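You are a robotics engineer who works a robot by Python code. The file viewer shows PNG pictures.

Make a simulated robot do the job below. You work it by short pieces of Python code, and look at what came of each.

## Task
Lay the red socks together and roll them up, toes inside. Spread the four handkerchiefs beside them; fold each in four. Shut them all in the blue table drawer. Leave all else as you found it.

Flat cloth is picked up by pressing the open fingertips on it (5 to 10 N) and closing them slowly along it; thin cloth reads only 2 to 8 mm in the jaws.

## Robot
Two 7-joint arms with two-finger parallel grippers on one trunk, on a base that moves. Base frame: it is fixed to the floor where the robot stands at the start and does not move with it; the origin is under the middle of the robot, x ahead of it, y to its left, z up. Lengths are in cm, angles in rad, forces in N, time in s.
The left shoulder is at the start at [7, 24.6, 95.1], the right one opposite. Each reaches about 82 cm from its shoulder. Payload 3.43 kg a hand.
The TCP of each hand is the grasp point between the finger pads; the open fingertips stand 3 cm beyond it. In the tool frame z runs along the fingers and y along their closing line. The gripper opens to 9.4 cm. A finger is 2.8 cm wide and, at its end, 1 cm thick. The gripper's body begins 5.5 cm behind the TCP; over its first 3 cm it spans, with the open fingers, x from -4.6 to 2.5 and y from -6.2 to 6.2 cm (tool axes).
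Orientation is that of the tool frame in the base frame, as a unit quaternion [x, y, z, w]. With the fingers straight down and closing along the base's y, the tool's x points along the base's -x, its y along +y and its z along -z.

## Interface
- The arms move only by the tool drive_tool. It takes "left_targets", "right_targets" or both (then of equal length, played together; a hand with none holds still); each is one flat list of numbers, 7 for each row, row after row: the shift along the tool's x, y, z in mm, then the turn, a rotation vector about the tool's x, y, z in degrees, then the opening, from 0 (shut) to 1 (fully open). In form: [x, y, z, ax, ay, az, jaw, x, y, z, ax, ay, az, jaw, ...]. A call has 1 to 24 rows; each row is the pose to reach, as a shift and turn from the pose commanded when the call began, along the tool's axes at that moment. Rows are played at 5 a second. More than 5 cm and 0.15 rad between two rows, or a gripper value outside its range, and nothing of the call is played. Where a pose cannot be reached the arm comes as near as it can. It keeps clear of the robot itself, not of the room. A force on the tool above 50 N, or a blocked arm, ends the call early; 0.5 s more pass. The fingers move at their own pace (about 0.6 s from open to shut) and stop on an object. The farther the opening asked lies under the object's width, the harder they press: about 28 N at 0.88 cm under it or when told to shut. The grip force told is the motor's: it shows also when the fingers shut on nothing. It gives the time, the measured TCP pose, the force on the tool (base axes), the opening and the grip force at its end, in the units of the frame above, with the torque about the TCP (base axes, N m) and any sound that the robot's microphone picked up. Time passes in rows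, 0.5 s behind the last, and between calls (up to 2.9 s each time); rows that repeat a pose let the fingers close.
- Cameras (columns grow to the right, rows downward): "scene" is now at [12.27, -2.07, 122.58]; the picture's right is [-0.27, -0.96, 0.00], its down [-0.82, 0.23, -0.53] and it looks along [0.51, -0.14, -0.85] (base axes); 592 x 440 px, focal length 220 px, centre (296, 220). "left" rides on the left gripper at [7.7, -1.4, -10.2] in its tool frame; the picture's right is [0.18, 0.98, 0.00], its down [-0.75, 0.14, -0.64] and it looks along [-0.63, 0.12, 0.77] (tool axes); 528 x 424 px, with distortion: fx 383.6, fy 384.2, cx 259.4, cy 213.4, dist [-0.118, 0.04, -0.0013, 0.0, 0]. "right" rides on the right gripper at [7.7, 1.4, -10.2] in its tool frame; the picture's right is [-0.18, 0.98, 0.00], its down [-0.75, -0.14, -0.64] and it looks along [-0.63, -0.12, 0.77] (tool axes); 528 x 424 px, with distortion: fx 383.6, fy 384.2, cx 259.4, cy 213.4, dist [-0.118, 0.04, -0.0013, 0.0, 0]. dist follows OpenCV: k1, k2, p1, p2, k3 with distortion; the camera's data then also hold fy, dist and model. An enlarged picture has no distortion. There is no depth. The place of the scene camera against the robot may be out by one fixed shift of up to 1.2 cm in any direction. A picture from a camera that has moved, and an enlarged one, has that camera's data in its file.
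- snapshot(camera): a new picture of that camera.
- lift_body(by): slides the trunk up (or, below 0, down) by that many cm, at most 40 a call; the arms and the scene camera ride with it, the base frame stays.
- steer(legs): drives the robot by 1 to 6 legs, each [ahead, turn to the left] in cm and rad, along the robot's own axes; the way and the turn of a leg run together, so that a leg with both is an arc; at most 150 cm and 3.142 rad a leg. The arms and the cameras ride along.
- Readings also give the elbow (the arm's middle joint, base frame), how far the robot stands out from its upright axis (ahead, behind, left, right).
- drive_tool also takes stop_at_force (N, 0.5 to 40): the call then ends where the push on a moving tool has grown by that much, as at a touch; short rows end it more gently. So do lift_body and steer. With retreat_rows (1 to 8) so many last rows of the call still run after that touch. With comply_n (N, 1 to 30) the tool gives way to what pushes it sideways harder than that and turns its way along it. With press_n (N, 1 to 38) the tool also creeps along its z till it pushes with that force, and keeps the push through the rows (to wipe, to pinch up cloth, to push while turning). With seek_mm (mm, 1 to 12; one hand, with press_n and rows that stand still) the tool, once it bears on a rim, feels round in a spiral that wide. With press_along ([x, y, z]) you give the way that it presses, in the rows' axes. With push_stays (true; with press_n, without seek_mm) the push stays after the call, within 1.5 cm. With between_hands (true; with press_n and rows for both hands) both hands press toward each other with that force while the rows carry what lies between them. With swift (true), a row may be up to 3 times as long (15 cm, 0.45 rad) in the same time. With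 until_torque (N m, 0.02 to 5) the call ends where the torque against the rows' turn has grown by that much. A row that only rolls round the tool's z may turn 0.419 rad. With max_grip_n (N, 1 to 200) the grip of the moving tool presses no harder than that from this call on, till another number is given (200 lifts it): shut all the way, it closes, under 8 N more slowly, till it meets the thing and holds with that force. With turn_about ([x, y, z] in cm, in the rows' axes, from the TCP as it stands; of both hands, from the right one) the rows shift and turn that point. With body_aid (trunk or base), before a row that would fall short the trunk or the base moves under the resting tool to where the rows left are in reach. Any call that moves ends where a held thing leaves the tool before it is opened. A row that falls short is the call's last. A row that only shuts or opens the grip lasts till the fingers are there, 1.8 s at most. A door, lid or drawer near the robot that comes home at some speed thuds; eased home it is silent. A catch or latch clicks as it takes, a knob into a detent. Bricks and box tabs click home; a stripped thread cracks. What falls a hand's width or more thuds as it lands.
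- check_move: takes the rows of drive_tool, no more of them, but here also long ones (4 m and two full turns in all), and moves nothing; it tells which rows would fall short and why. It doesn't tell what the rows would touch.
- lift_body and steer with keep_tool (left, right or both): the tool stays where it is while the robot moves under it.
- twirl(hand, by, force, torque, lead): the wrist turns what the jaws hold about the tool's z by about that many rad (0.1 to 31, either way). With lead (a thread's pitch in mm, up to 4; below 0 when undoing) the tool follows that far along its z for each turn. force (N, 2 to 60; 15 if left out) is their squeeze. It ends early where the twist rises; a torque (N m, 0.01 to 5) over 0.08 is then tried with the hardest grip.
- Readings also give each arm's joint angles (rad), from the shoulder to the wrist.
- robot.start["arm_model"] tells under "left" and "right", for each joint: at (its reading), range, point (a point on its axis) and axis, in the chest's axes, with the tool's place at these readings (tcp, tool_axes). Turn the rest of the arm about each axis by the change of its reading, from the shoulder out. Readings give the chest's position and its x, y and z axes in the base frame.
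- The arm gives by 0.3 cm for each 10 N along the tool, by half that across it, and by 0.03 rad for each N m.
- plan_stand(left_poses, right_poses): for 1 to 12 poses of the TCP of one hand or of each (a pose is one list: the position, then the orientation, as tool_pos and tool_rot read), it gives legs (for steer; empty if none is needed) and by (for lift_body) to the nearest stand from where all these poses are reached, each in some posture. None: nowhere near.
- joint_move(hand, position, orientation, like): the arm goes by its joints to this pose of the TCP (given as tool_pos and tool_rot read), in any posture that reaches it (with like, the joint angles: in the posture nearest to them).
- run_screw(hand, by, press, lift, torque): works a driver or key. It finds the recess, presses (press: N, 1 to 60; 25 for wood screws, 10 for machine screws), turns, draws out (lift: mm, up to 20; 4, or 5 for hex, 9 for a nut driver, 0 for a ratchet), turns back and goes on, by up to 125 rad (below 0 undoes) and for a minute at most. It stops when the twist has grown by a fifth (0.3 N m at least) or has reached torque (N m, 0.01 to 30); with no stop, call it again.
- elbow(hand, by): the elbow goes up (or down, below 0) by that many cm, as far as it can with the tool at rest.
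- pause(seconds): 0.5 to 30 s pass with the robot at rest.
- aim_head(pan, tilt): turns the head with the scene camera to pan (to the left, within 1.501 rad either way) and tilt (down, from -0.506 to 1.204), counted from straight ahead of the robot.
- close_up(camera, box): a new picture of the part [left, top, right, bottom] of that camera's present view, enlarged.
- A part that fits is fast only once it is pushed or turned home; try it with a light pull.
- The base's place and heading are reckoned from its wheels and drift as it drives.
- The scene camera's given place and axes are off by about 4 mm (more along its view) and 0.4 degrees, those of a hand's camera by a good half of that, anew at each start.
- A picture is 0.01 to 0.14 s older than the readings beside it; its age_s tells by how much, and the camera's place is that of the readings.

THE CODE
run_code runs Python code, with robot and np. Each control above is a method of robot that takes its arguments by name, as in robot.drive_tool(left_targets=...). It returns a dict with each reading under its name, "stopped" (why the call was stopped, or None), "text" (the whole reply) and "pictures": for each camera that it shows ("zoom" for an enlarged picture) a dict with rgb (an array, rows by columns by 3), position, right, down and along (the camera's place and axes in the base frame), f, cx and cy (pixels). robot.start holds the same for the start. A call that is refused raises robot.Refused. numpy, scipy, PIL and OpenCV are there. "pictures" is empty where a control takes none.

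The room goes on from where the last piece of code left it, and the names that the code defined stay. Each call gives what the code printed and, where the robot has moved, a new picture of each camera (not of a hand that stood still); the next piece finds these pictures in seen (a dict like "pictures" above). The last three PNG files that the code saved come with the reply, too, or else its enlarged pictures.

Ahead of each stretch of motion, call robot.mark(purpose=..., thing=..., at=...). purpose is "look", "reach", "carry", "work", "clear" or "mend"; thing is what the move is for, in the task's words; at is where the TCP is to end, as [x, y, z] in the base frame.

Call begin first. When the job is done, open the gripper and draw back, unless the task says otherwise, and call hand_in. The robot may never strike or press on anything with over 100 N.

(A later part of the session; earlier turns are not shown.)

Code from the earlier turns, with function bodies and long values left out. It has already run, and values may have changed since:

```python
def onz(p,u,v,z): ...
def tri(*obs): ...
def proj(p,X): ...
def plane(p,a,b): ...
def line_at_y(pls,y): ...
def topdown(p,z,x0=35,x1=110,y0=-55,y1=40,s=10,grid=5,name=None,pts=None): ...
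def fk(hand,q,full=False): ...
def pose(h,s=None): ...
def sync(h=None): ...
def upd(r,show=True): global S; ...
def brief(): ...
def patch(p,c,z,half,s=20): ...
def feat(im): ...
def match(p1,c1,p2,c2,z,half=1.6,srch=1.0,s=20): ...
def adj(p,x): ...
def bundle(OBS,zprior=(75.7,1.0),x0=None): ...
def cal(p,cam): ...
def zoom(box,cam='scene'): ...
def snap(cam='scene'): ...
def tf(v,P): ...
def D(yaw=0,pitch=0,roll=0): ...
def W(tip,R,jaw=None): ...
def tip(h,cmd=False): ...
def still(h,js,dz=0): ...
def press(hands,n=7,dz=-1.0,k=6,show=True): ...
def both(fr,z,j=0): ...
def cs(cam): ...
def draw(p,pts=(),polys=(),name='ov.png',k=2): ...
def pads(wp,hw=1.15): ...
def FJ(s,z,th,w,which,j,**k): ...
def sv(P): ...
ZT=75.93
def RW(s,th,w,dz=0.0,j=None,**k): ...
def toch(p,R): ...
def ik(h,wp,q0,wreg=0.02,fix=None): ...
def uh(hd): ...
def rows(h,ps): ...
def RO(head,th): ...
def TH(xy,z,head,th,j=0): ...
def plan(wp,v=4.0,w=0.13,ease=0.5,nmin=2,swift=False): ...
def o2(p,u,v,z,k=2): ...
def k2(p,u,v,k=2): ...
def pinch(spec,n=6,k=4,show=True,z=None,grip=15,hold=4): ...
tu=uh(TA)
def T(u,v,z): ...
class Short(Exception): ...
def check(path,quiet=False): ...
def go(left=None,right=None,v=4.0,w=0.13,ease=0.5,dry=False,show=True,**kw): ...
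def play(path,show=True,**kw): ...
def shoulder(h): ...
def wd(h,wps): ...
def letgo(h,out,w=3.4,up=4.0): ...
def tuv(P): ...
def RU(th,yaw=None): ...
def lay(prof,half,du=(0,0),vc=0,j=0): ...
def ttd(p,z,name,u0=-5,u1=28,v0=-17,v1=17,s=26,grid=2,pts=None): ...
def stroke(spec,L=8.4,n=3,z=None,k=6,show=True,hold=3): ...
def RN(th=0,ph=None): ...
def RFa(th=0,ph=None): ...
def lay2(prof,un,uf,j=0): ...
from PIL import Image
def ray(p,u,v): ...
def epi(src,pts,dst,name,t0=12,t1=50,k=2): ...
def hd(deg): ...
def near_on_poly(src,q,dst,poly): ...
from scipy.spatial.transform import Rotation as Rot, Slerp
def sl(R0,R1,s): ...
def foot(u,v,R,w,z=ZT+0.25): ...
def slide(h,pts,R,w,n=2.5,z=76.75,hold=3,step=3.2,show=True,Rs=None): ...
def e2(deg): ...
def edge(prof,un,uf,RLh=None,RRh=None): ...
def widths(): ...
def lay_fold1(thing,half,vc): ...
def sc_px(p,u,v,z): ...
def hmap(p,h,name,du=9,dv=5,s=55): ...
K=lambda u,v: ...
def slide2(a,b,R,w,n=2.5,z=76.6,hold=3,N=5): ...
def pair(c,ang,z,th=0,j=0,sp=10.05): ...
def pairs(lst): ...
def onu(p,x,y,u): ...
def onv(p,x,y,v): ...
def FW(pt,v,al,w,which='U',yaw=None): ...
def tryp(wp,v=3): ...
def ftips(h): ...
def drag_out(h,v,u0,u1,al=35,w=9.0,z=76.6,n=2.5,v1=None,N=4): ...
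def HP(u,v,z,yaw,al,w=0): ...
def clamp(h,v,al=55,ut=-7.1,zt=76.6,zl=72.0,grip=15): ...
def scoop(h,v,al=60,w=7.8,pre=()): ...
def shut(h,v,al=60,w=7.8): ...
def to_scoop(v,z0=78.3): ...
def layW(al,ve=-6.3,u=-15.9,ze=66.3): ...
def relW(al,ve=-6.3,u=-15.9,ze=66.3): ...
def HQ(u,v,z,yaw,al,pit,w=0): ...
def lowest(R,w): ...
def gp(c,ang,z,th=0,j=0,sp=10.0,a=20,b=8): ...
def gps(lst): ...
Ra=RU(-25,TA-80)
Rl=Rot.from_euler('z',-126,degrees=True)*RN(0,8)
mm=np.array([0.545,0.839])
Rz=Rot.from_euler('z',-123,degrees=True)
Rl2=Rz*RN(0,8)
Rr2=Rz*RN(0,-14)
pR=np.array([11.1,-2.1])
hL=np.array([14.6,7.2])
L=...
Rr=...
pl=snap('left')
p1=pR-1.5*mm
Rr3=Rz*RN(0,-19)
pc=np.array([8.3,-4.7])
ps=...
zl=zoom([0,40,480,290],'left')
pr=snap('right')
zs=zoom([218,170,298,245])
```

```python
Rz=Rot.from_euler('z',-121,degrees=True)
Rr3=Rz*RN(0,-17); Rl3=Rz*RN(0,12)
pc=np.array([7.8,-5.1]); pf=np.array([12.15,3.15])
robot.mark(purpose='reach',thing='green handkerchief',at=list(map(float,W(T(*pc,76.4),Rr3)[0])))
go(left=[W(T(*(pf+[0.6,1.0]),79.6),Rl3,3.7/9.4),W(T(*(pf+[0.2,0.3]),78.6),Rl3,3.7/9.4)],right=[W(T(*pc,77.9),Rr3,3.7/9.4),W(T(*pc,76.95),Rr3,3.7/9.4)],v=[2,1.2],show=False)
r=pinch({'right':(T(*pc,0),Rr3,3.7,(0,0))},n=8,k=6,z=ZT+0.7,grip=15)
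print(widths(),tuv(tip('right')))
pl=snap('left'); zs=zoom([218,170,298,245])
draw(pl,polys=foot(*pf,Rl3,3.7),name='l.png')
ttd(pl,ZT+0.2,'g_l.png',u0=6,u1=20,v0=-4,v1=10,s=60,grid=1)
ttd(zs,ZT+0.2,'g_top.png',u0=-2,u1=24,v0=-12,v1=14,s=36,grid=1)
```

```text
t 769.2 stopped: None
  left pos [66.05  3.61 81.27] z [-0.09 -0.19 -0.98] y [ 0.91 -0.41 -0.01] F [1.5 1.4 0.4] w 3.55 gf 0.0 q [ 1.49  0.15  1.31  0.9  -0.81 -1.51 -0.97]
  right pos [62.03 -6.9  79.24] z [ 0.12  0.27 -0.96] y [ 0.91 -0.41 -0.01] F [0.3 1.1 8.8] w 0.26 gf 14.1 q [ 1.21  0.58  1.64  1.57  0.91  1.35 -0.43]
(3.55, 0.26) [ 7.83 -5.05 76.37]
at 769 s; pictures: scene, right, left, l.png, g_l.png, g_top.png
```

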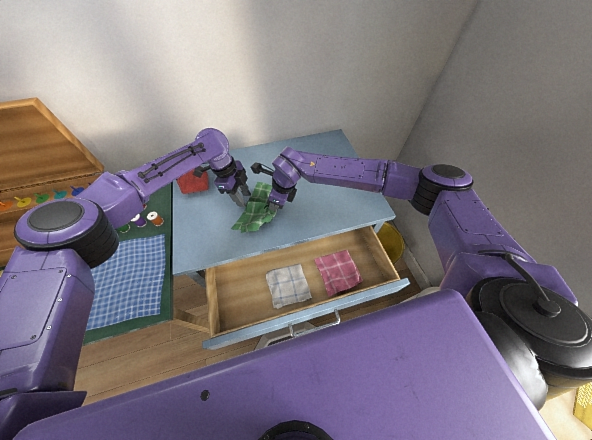

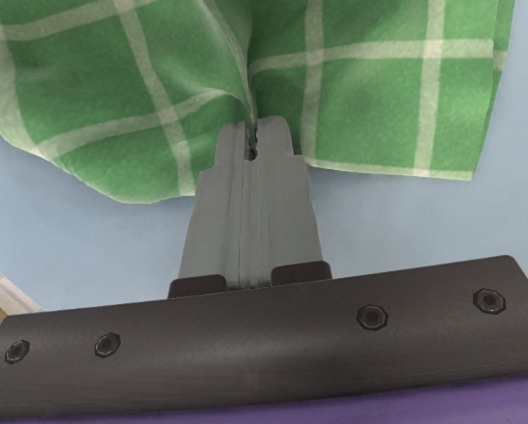

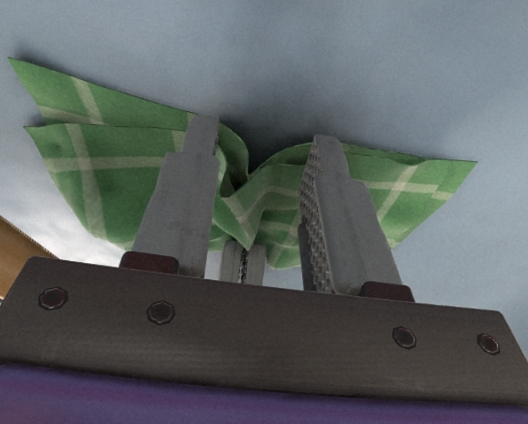

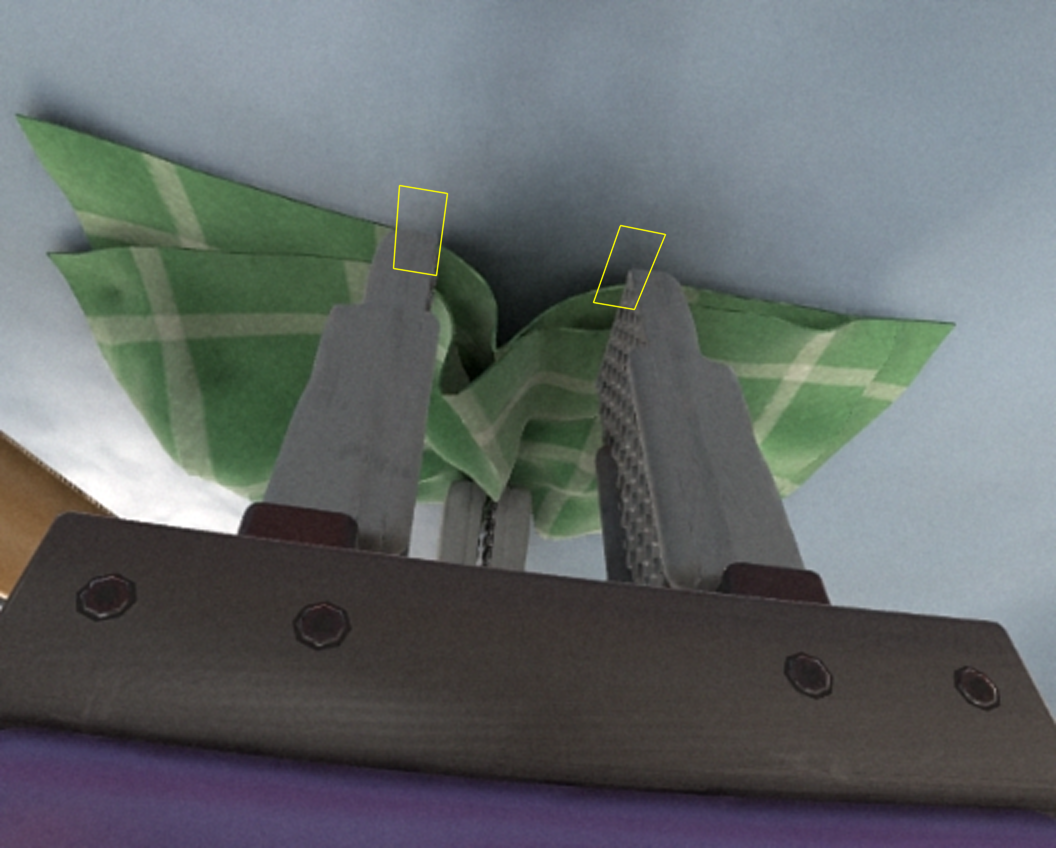

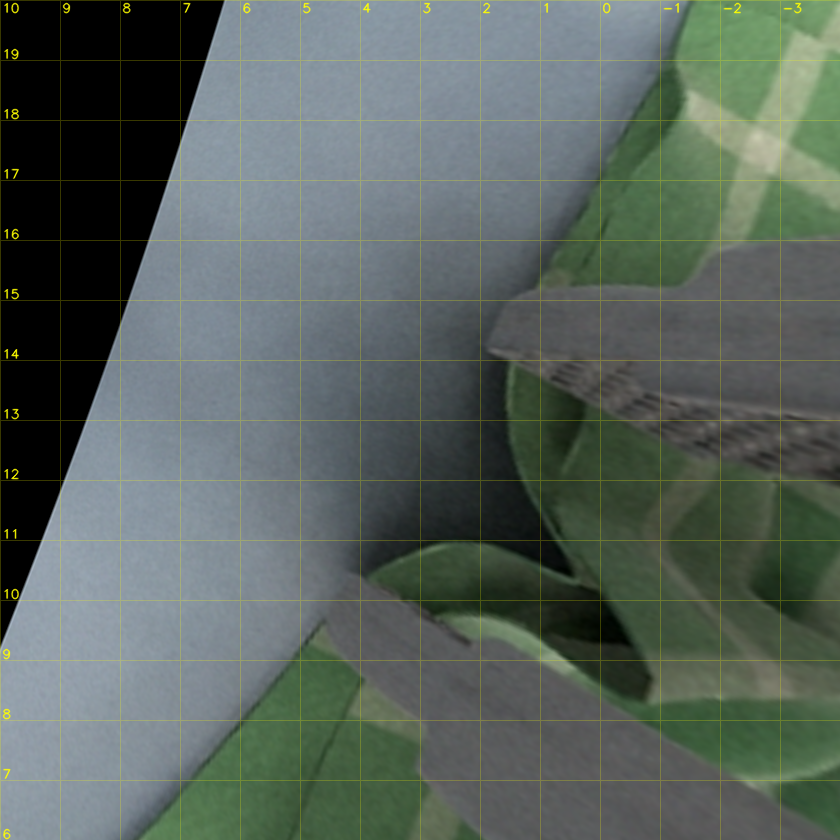

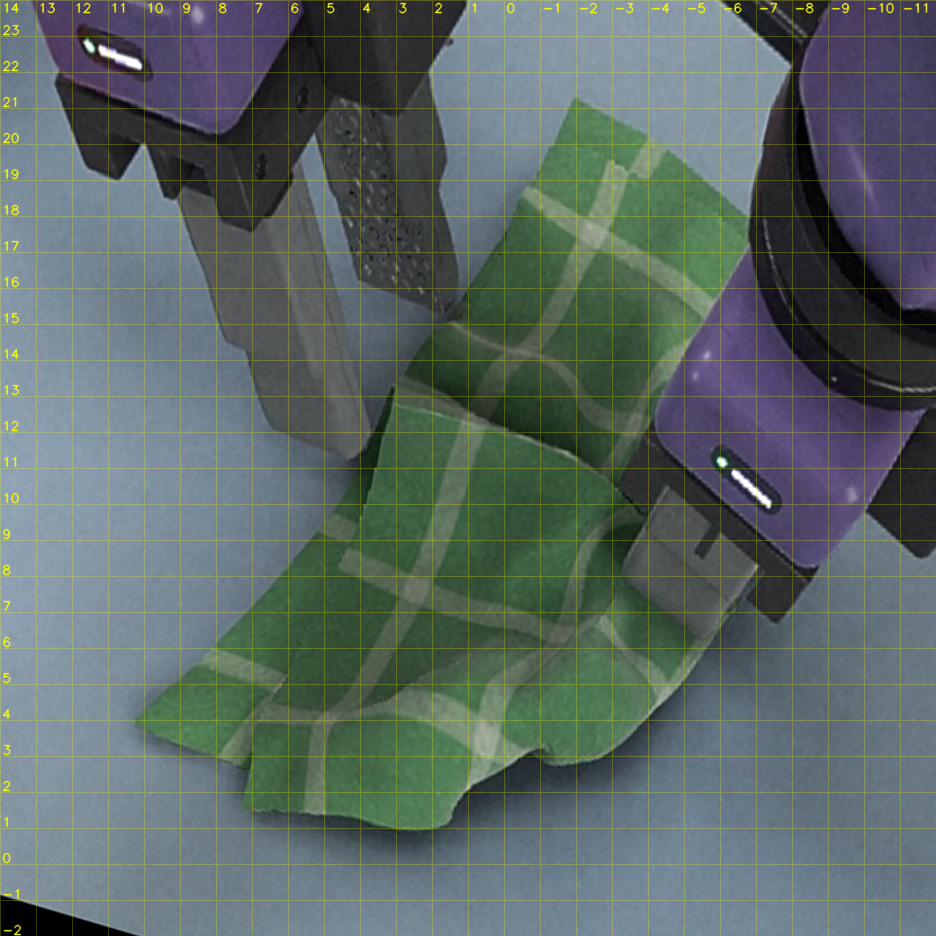

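```python
zl=zoom([180,100,350,260],'left'); zs2=zoom([235,190,275,225])
im=np.clip((zl['rgb']/255.)**0.7*255,0,255).astype(np.uint8)
Image.fromarray(im).resize((im.shape[1]*2,im.shape[0]*2),Image.LANCZOS).save('l.png')
im=np.clip((zs2['rgb']/255.)**0.7*255,0,255).astype(np.uint8)
Image.fromarray(im).resize((im.shape[1]*2,im.shape[0]*2),Image.LANCZOS).save('s.png')
print(tuv(zl['position']))
```

```text
[16.36 13.12 89.62]
at 769 s; pictures: l.png, s.png
```

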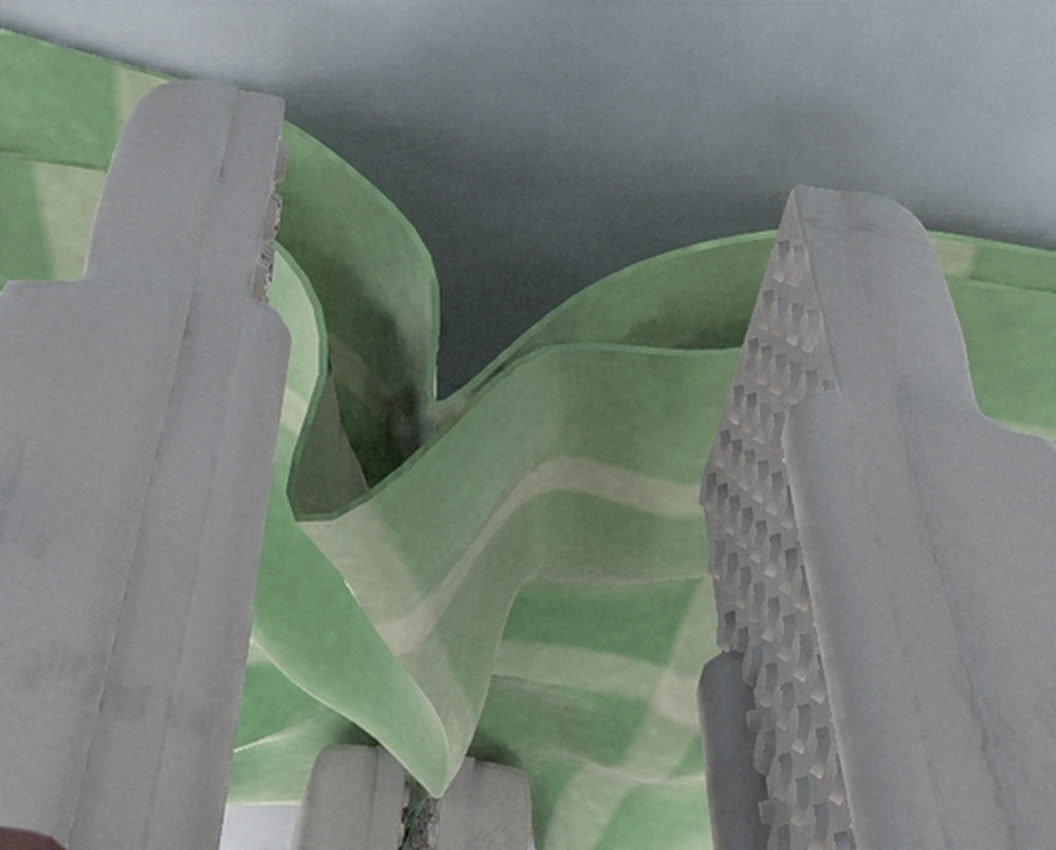

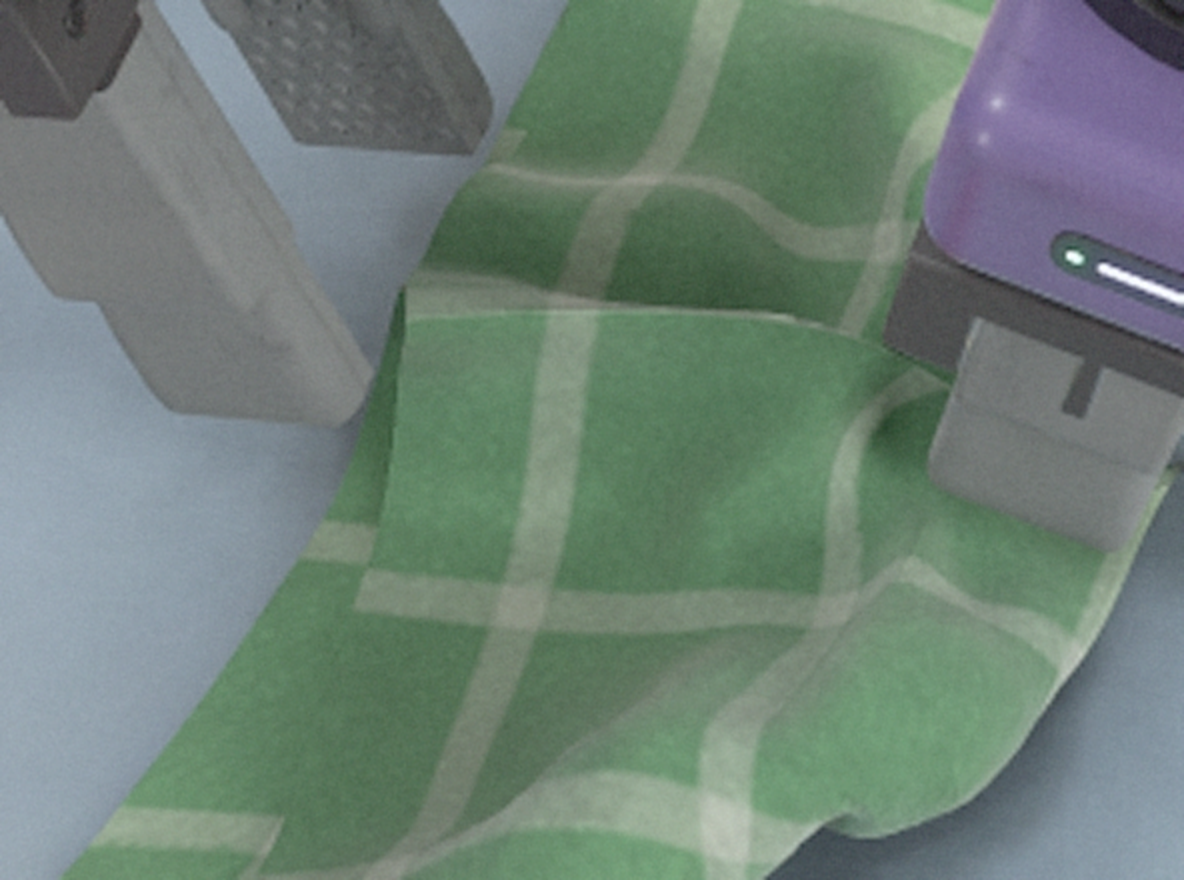

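```python
def st(P):
    q=tuv(P); d=q[:2]-pc; m_=np.array([np.cos(np.radians(59)),np.sin(np.radians(59))]); a_=np.array([m_[1],-m_[0]])
    return np.round([d@m_,d@a_,q[2]-ZT],2)
for k,(a,b) in {'C0':((318,520),(405,300)),'C1':((403,640),(578,302)),'lowB':((143,70),(315,540)),'upB':((70,165),(362,590)),'lowD':((958,237),(505,137))}.items():
    X,e=tri(k2(zl,*a),k2(zs2,*b));print(k,np.round(tuv(X)-[0,0,ZT],2),st(X),e)
for name,px in {'lowapex':(437,408),'low near knee':(430,265),'low near foot':(290,122),'low far knee':(600,280),'low far foot':(770,233),'up far knee':(545,348),'up near knee':(322,320)}.items():
    o,d=ray(*k2(zl,*px));print(name,[tuple(st(o+d*((ZT+h-o[2])/d[2]))) for h in (0.2,1,2,2.6)])
print('planned',st(T(*pf,ZT)))
```

```text
C0 [10.49  2.81  3.65] [ 8.17 -1.77  3.65] [0.09, 0.09]
C1 [10.23  0.63  3.14] [ 6.16 -0.87  3.14] [0.12, 0.12]
lowB [9.48 4.85 0.24] [ 9.4  -3.68  0.24] [0.09, 0.09]
upB [8.46 4.32 0.36] [ 8.41 -4.28  0.36] [0.15, 0.15]
lowD [15.4   1.16  0.4 ] [9.28 3.29 0.4 ] [0.07, 0.07]
lowapex [(np.float64(5.93), np.float64(-0.63), np.float64(0.2)), (np.float64(6.76), np.float64(-0.71), np.float64(1.0)), (np.float64(7.81), np.float64(-0.82), np.float64(2.0)), (np.float64(8.43), np.float64(-0.88), np.float64(2.6))]
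low near knee [(np.float64(7.73), np.float64(-0.98), np.float64(0.2)), (np.float64(8.46), np.float64(-1.05), np.float64(1.0)), (np.float64(9.37), np.float64(-1.13), np.float64(2.0)), (np.float64(9.92), np.float64(-1.17), np.float64(2.6))]
low near foot [(np.float64(9.04), np.float64(-2.38), np.float64(0.2)), (np.float64(9.69), np.float64(-2.36), np.float64(1.0)), (np.float64(10.51), np.float64(-2.33), np.float64(2.0)), (np.float64(11.0), np.float64(-2.32), np.float64(2.6))]
low far knee [(np.float64(7.9), np.float64(0.54), np.float64(0.2)), (np.float64(8.61), np.float64(0.38), np.float64(1.0)), (np.float64(9.51), np.float64(0.19), np.float64(2.0)), (np.float64(10.05), np.float64(0.08), np.float64(2.6))]
low far foot [(np.float64(8.76), np.float64(1.86), np.float64(0.2)), (np.float64(9.43), np.float64(1.63), np.float64(1.0)), (np.float64(10.26), np.float64(1.34), np.float64(2.0)), (np.float64(10.77), np.float64(1.16), np.float64(2.6))]
up far knee [(np.float64(6.95), np.float64(0.23), np.float64(0.2)), (np.float64(7.73), np.float64(0.09), np.float64(1.0)), (np.float64(8.7), np.float64(-0.08), np.float64(2.0)), (np.float64(9.28), np.float64(-0.18), np.float64(2.6))]
up near knee [(np.float64(6.84), np.float64(-1.85), np.float64(0.2)), (np.float64(7.62), np.float64(-1.87), np.float64(1.0)), (np.float64(8.6), np.float64(-1.88), np.float64(2.0)), (np.float64(9.18), np.float64(-1.89), np.float64(2.6))]
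planned [ 9.31 -0.52  0.  ]
at 769 s; pictures: none, as the robot has not moved
```

```python
m_=np.array([np.cos(np.radians(59)),np.sin(np.radians(59))]); a_=np.array([m_[1],-m_[0]])
Rl4=Rz*RN(0,18)
q=lambda s,a: pc+s*m_+a*a_
robot.mark(purpose='reach',thing='green handkerchief',at=list(map(float,W(T(*q(8.0,-0.7),77.6),Rl4)[0])))
go(left=[W(T(*q(9.4,-0.85),78.3),sl(Rl3,Rl4,0.6),4.3/9.4),W(T(*q(8.0,-0.85),77.6),Rl4,4.3/9.4)],v=[1.0,1.0],show=False)
ps=[W(T(*q(8.0,a),77.6),Rl4,w/9.4) for a,w in ((-0.82,3.2),(-0.76,2.2),(-0.7,1.3),(-0.65,0.0),(-0.65,0.0),(-0.65,0.0),(-0.65,0.0))]
play({'left':ps},True,max_grip_n=15)
print(widths(),tuv(tip('left')))
pl=snap('left');Image.fromarray(pl['rgb']).resize((1056,848),Image.LANCZOS).save('l.png')
pr=snap('right');Image.fromarray(pr['rgb']).resize((1056,848),Image.LANCZOS).save('r.png')
zs=zoom([225,160,305,240]);Image.fromarray(zs['rgb']).resize((1184,880),Image.LANCZOS).save('s.png')
```

```text
t 773.8 stopped: None
  left pos [65.34  2.43 80.21] z [-0.13 -0.28 -0.95] y [ 0.91 -0.41 -0.01] F [1.6 1.2 0.8] w 0.3 gf 14.4 q [ 1.43  0.15  1.37  0.87 -0.78 -1.51 -1.02]
  right pos [62.02 -6.89 79.24] z [ 0.12  0.27 -0.96] y [ 0.91 -0.41 -0.  ] F [-0.3  0.7 10.4] w 0.26 gf 14.7 q [ 1.22  0.58  1.64  1.57  0.91  1.35 -0.43]
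(0.3, 0.26) [11.29  2.27 77.36]
at 774 s; pictures: scene, left, l.png, r.png, s.png
```

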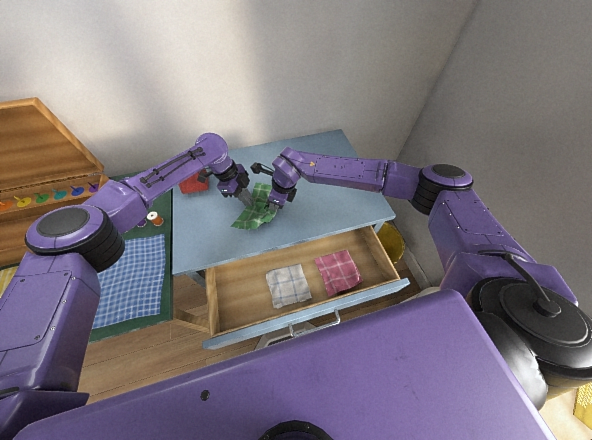

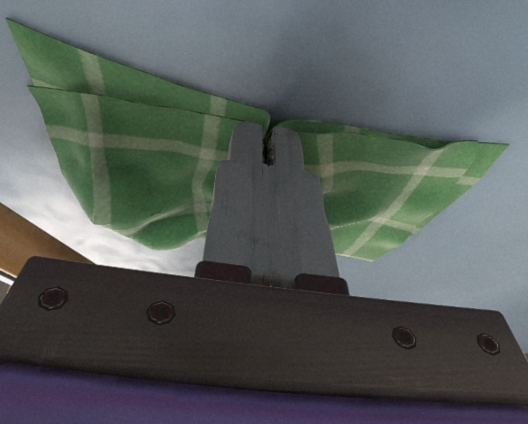

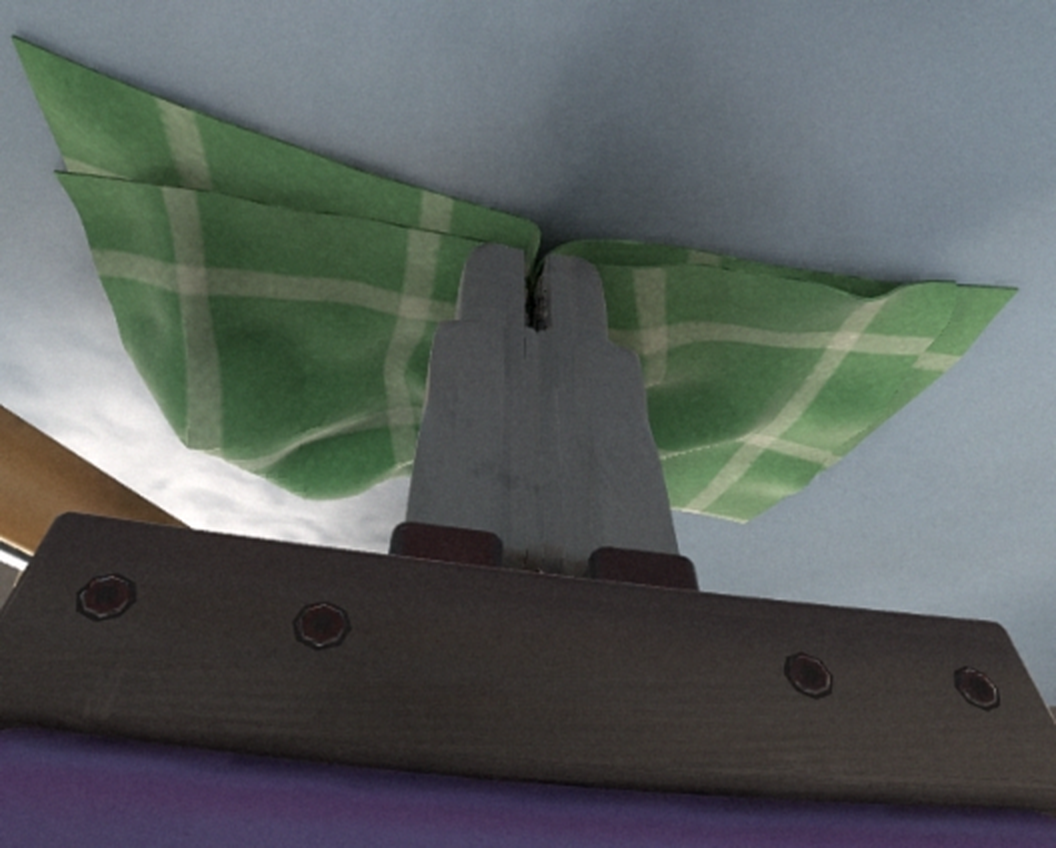

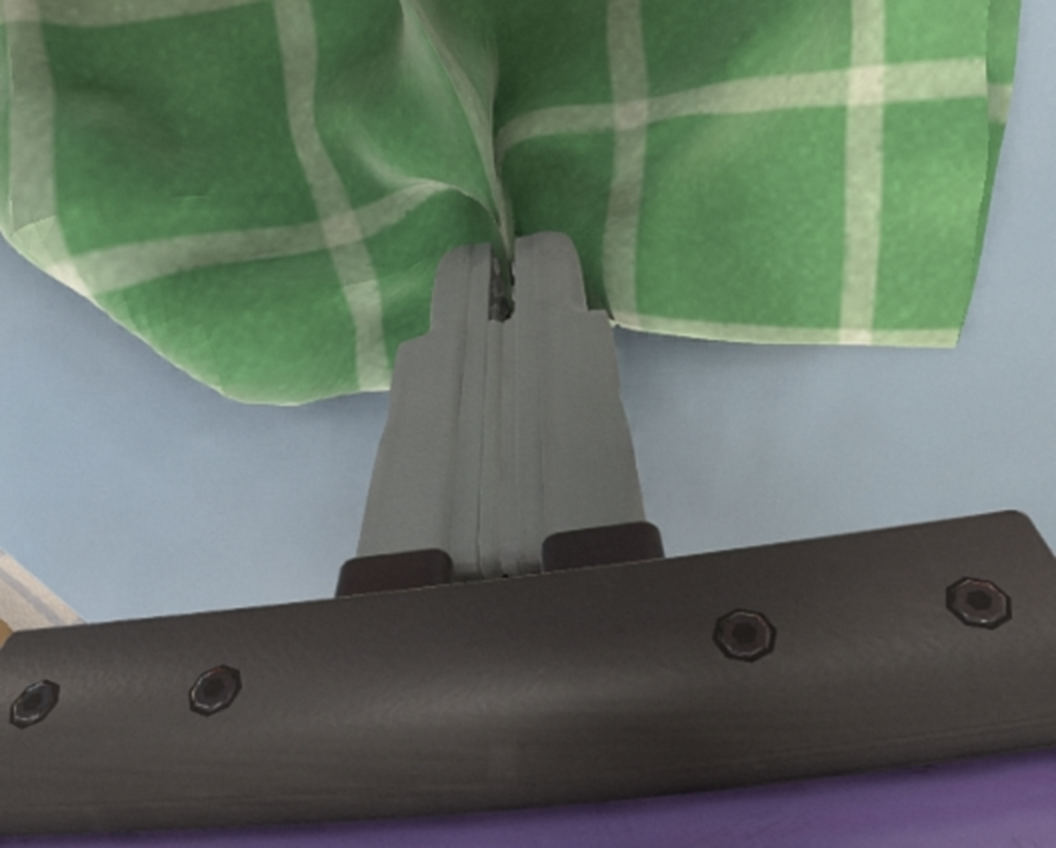

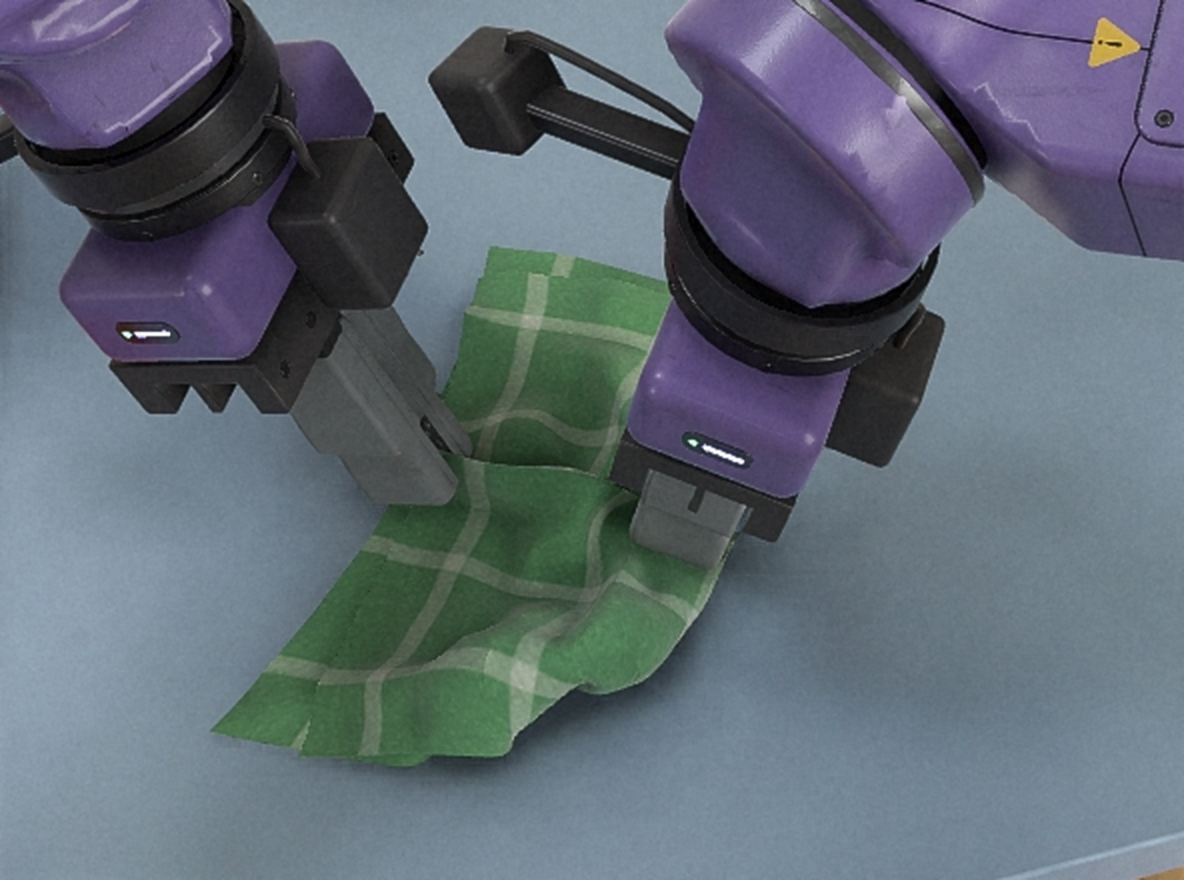

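```python
def gq(c,ang,z,th=0,j=0,sp=9.1,a=13,b=21,dz=-0.5,hang=None):
    "green's two-hand hold: ang = way of the line from the left tip to the right; hang = the hands' own turn"
    Rz=Rot.from_euler('z',ang,degrees=True);d=Rz.apply(tu)*sp/2;C=T(c[0],c[1],z);Rh=Rot.from_euler('z',ang if hang is None else hang,degrees=True)
    return W(C-d+[0,0,dz],Rh*RN(th,b),j),W(C+d,Rh*RN(th,-a),j)
def gqs(lst):
    o=[gq(*x[0],**x[1]) for x in lst];return dict(left=[a for a,b in o],right=[b for a,b in o])
tl,tr=tuv(tip('left')),tuv(tip('right'));c=(tl+tr)[:2]/2;d=(tr-tl)[:2];an=np.degrees(np.arctan2(d[1],d[0]));print(c,an,np.linalg.norm(d))
wp=gqs([((c,an,78.2),dict(sp=8.4,a=16.5,b=18.5,dz=0.3,hang=-120)),((c,an,83),dict(sp=8.9,a=15,b=20,dz=-0.4,hang=-117)),((c+[-0.3,0.3],an+4,88),dict(sp=9.0,hang=-111)),(((8.5,0.5),-90,90),dict(sp=9.0))])
robot.mark(purpose='work',thing='green handkerchief',at=list(map(float,wp['left'][-1][0])))
go(**wp,v=[1.5,2.5,2.5,2.0],w=0.1)
pl=snap('left');Image.fromarray(pl['rgb']).resize((1056,848),Image.LANCZOS).save('l.png')
pr=snap('right');Image.fromarray(pr['rgb']).resize((1056,848),Image.LANCZOS).save('r.png')
zs=zoom([215,140,315,225]);Image.fromarray(zs['rgb']).resize((1184,880),Image.LANCZOS).save('s.png')
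```

```text
[ 9.56 -1.39] -115.27960546126253 8.097746842305362
t 776.2 stopped: None
  left pos [61.79  5.05 91.93] z [ 0.04 -0.36 -0.93] y [ 0.99  0.12 -0.  ] F [ 1.4 -2.8  0.5] w 0.3 gf 14.2 q [ 1.71  0.52  1.33  1.48 -0.82 -1.32 -0.33]
  right pos [62.97 -5.6  92.44] z [-0.03  0.22 -0.97] y [ 0.99  0.12 -0.  ] F [-0.6  3.4 -0.8] w 0.26 gf 14.3 q [ 1.54  0.5   1.6   1.46  1.17  1.67 -1.14]
at 777 s; pictures: scene, right, left, l.png, r.png, s.png
```

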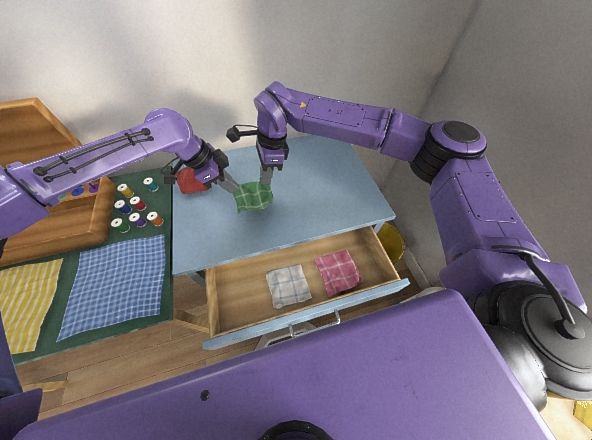

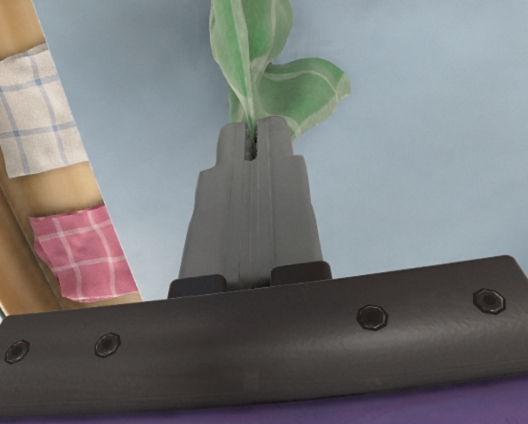

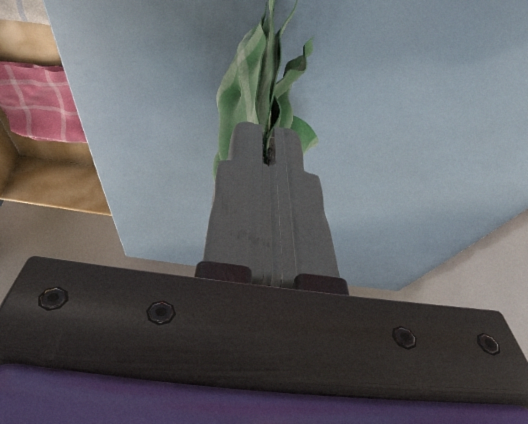

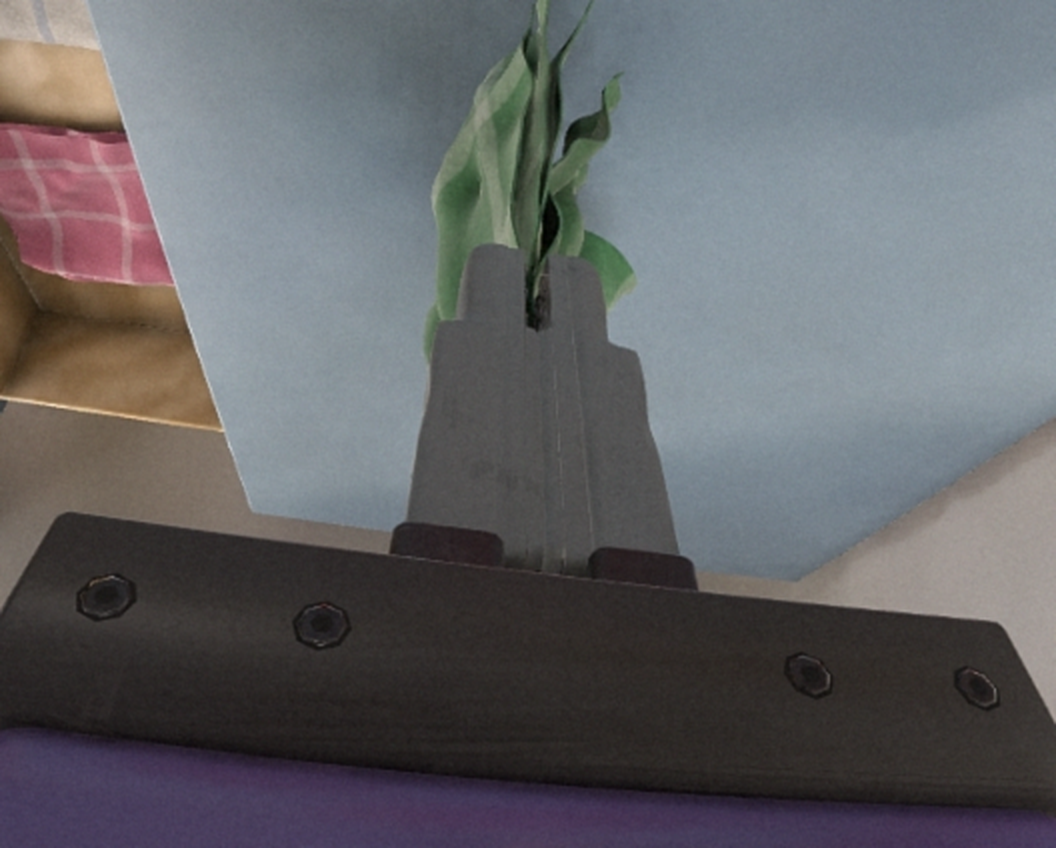

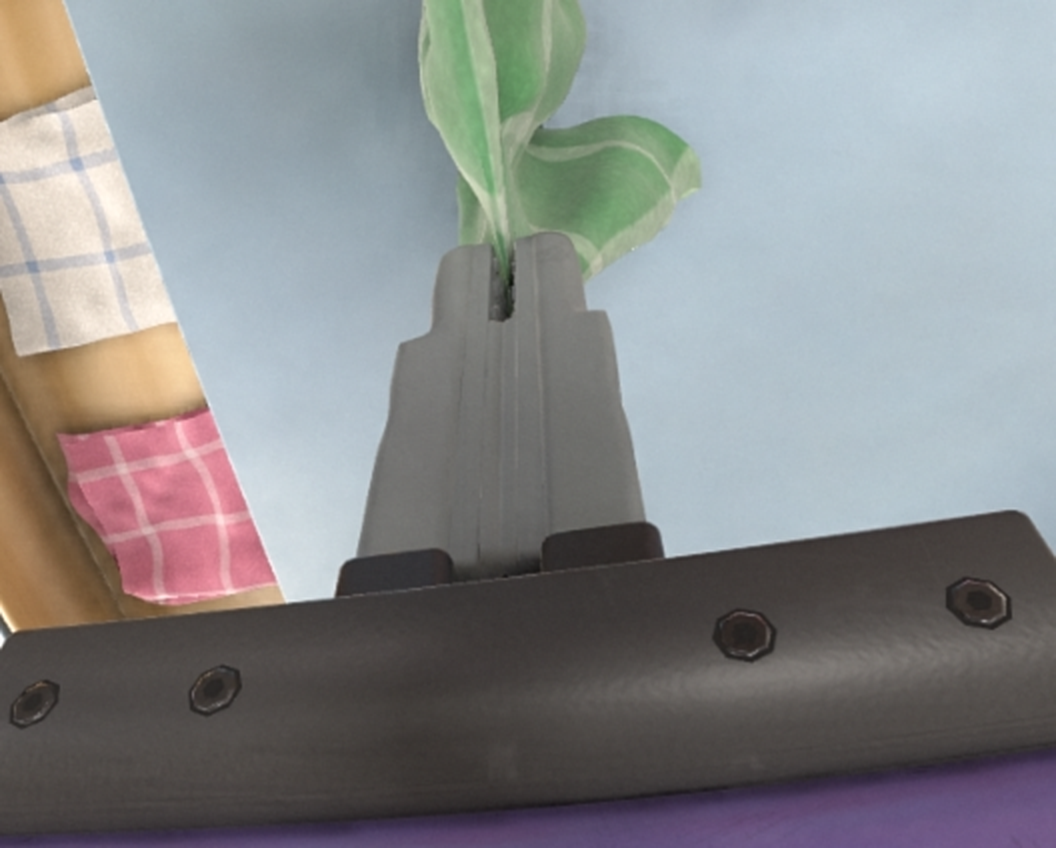

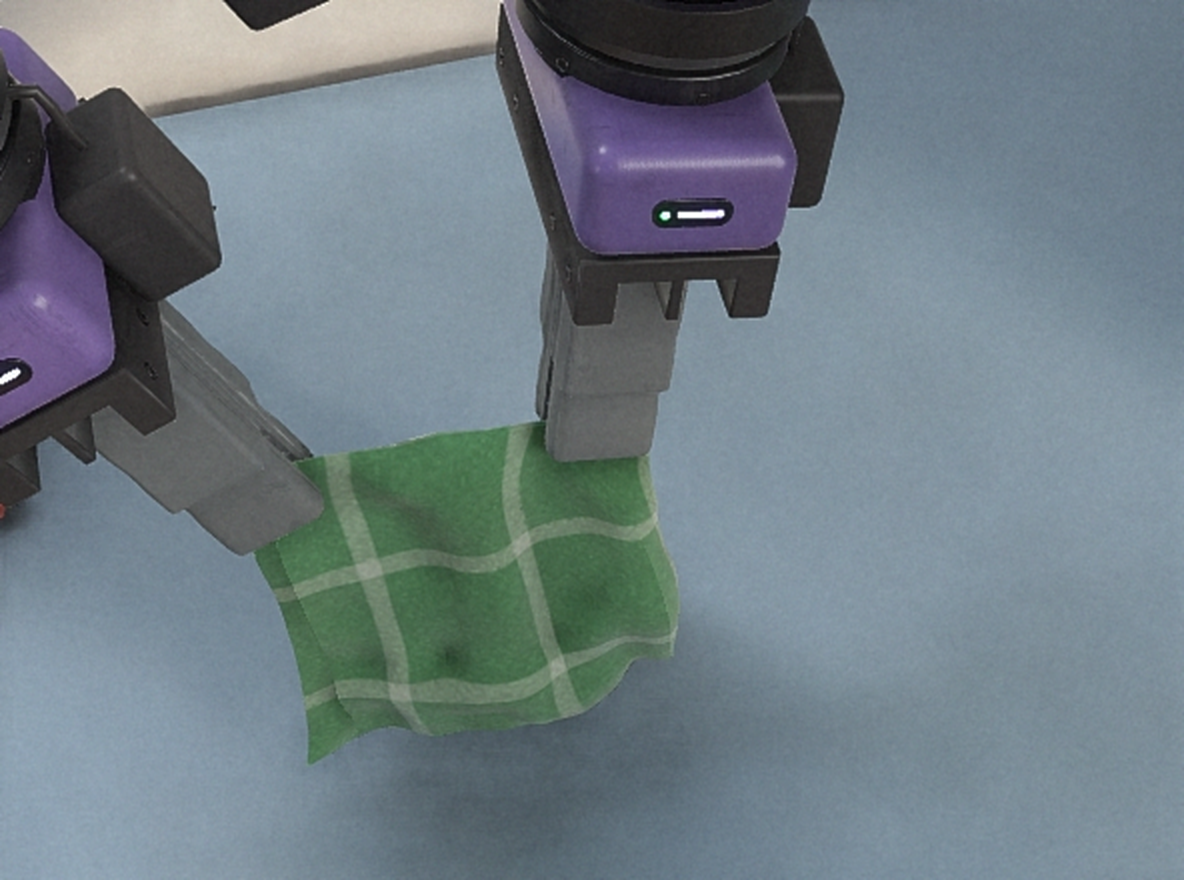

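```python
zr=zoom([190,0,370,150],'right'); zl=zoom([190,0,370,190],'left')
for z_,n_ in ((zr,'r.png'),(zl,'l.png')):
    im=z_['rgb'];Image.fromarray(im).resize((im.shape[1]*2,im.shape[0]*2),Image.LANCZOS).save(n_)
zs=zoom([228,175,280,218]);Image.fromarray(zs['rgb']).resize((1184,880),Image.LANCZOS).save('s.png')
print(tuv(zr['position']),tuv(zl['position']),tuv(tip('left')),tuv(tip('right')))
r=robot.pause(seconds=0.5) if False else None
```

```text
[  9.98   0.69 104.17] [ 7.18 16.93 98.65] [ 8.56  5.   89.13] [ 8.47 -3.97 89.52]
at 777 s; pictures: r.png, l.png, s.png
```

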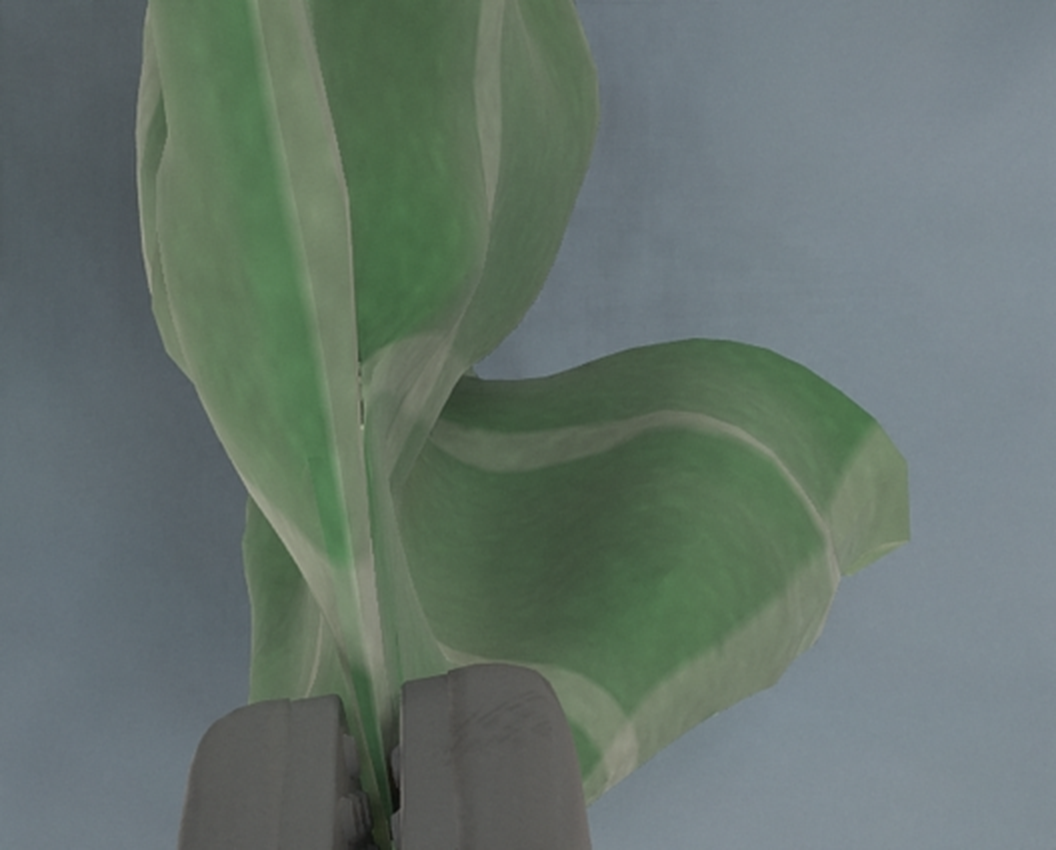

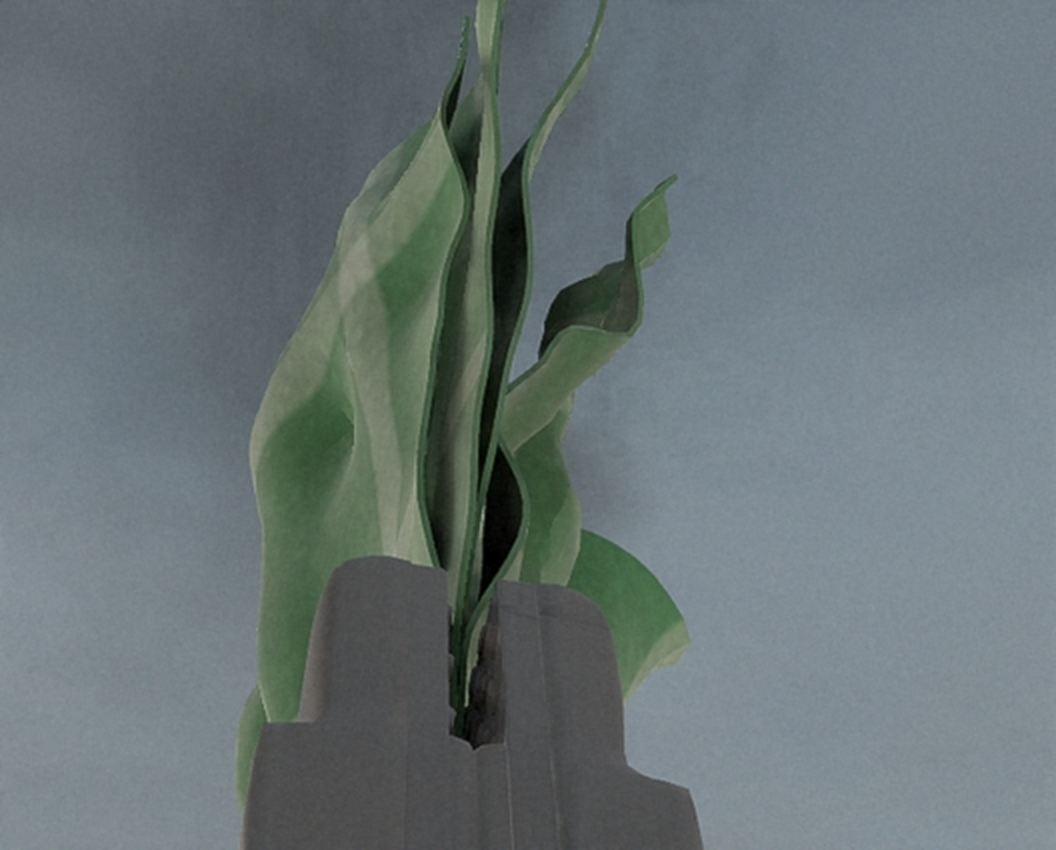

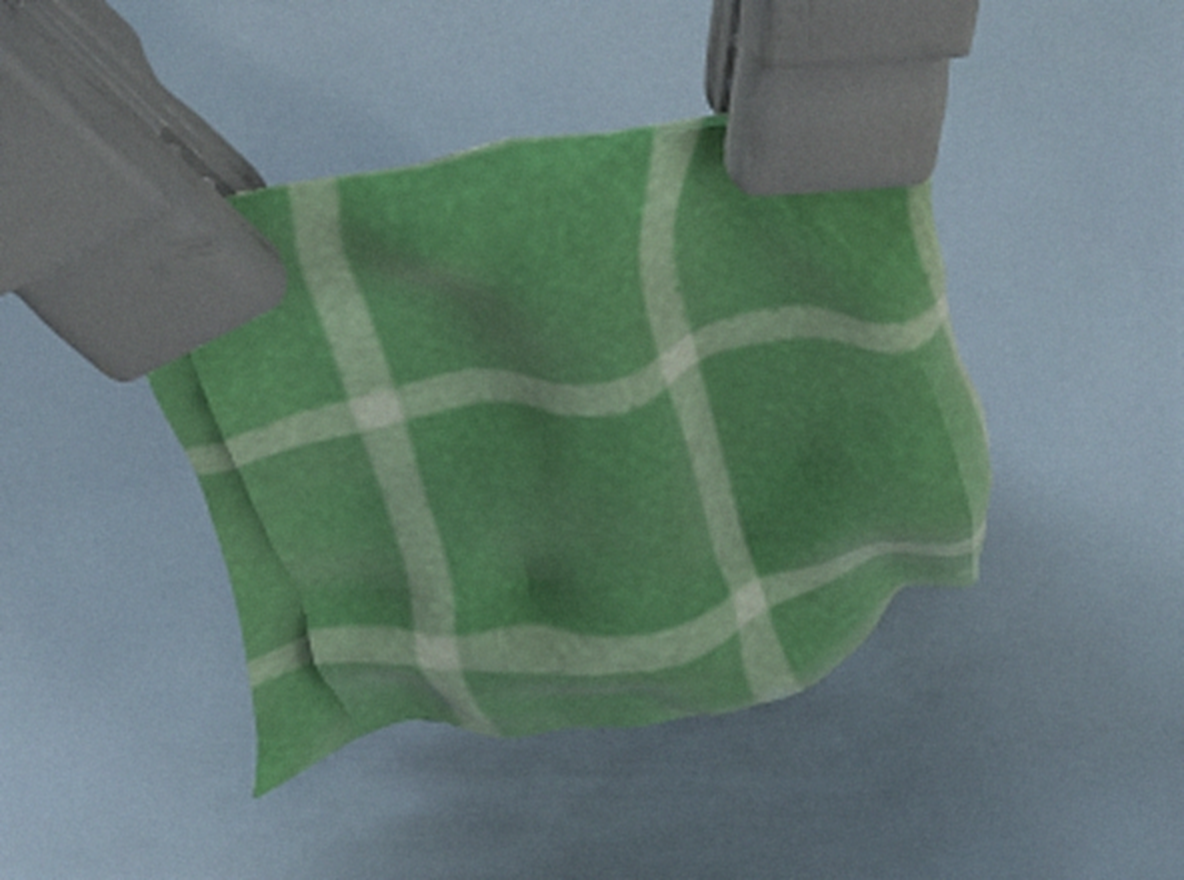

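```python
X,e=tri(k2(zr,908,540),k2(zl,690,640));print('far crease corner',np.round(tuv(X),2),e)
pl=snap('left')
for nm,a,b in (('near lower free corner',(pl,270,-2),(258,797)),):
    pass
for nm,px in {'near low free':(258,797),'near up free':(345,715),'near crease':(977,580),'near mid':(790,690),'spine mid':(500,143)}.items():
    o,d=ray(*k2(zs,*px)); out=[]
    for u_ in (7.5,8.5,9.5,10.5):
        t=(u_-tuv(o)[0])/(d@tu); out.append(np.round(tuv(o+t*d)[1:],1).tolist())
    print(nm,out)
X,e=tri(k2(zs,345,715),k2(zl,466,18));print('near up free',np.round(tuv(X),2),e)
```

```text
far crease corner [13.8  -4.11 79.97] [0.11, 0.11]
near low free [[6.9, 78.4], [7.0, 77.0], [7.2, 75.6], [7.4, 74.2]]
near up free [[5.1, 80.0], [5.3, 78.6], [5.4, 77.3], [5.5, 75.9]]
near crease [[-5.0, 79.6], [-5.1, 78.3], [-5.2, 76.9], [-5.3, 75.5]]
near mid [[-1.7, 77.9], [-1.7, 76.4], [-1.8, 75.0], [-1.8, 73.6]]
spine mid [[0.5, 92.0], [0.5, 90.9], [0.5, 89.8], [0.6, 88.7]]
near up free [ 8.15  5.19 79.16] [0.02, 0.02]
at 777 s; pictures: none, as the robot has not moved
```

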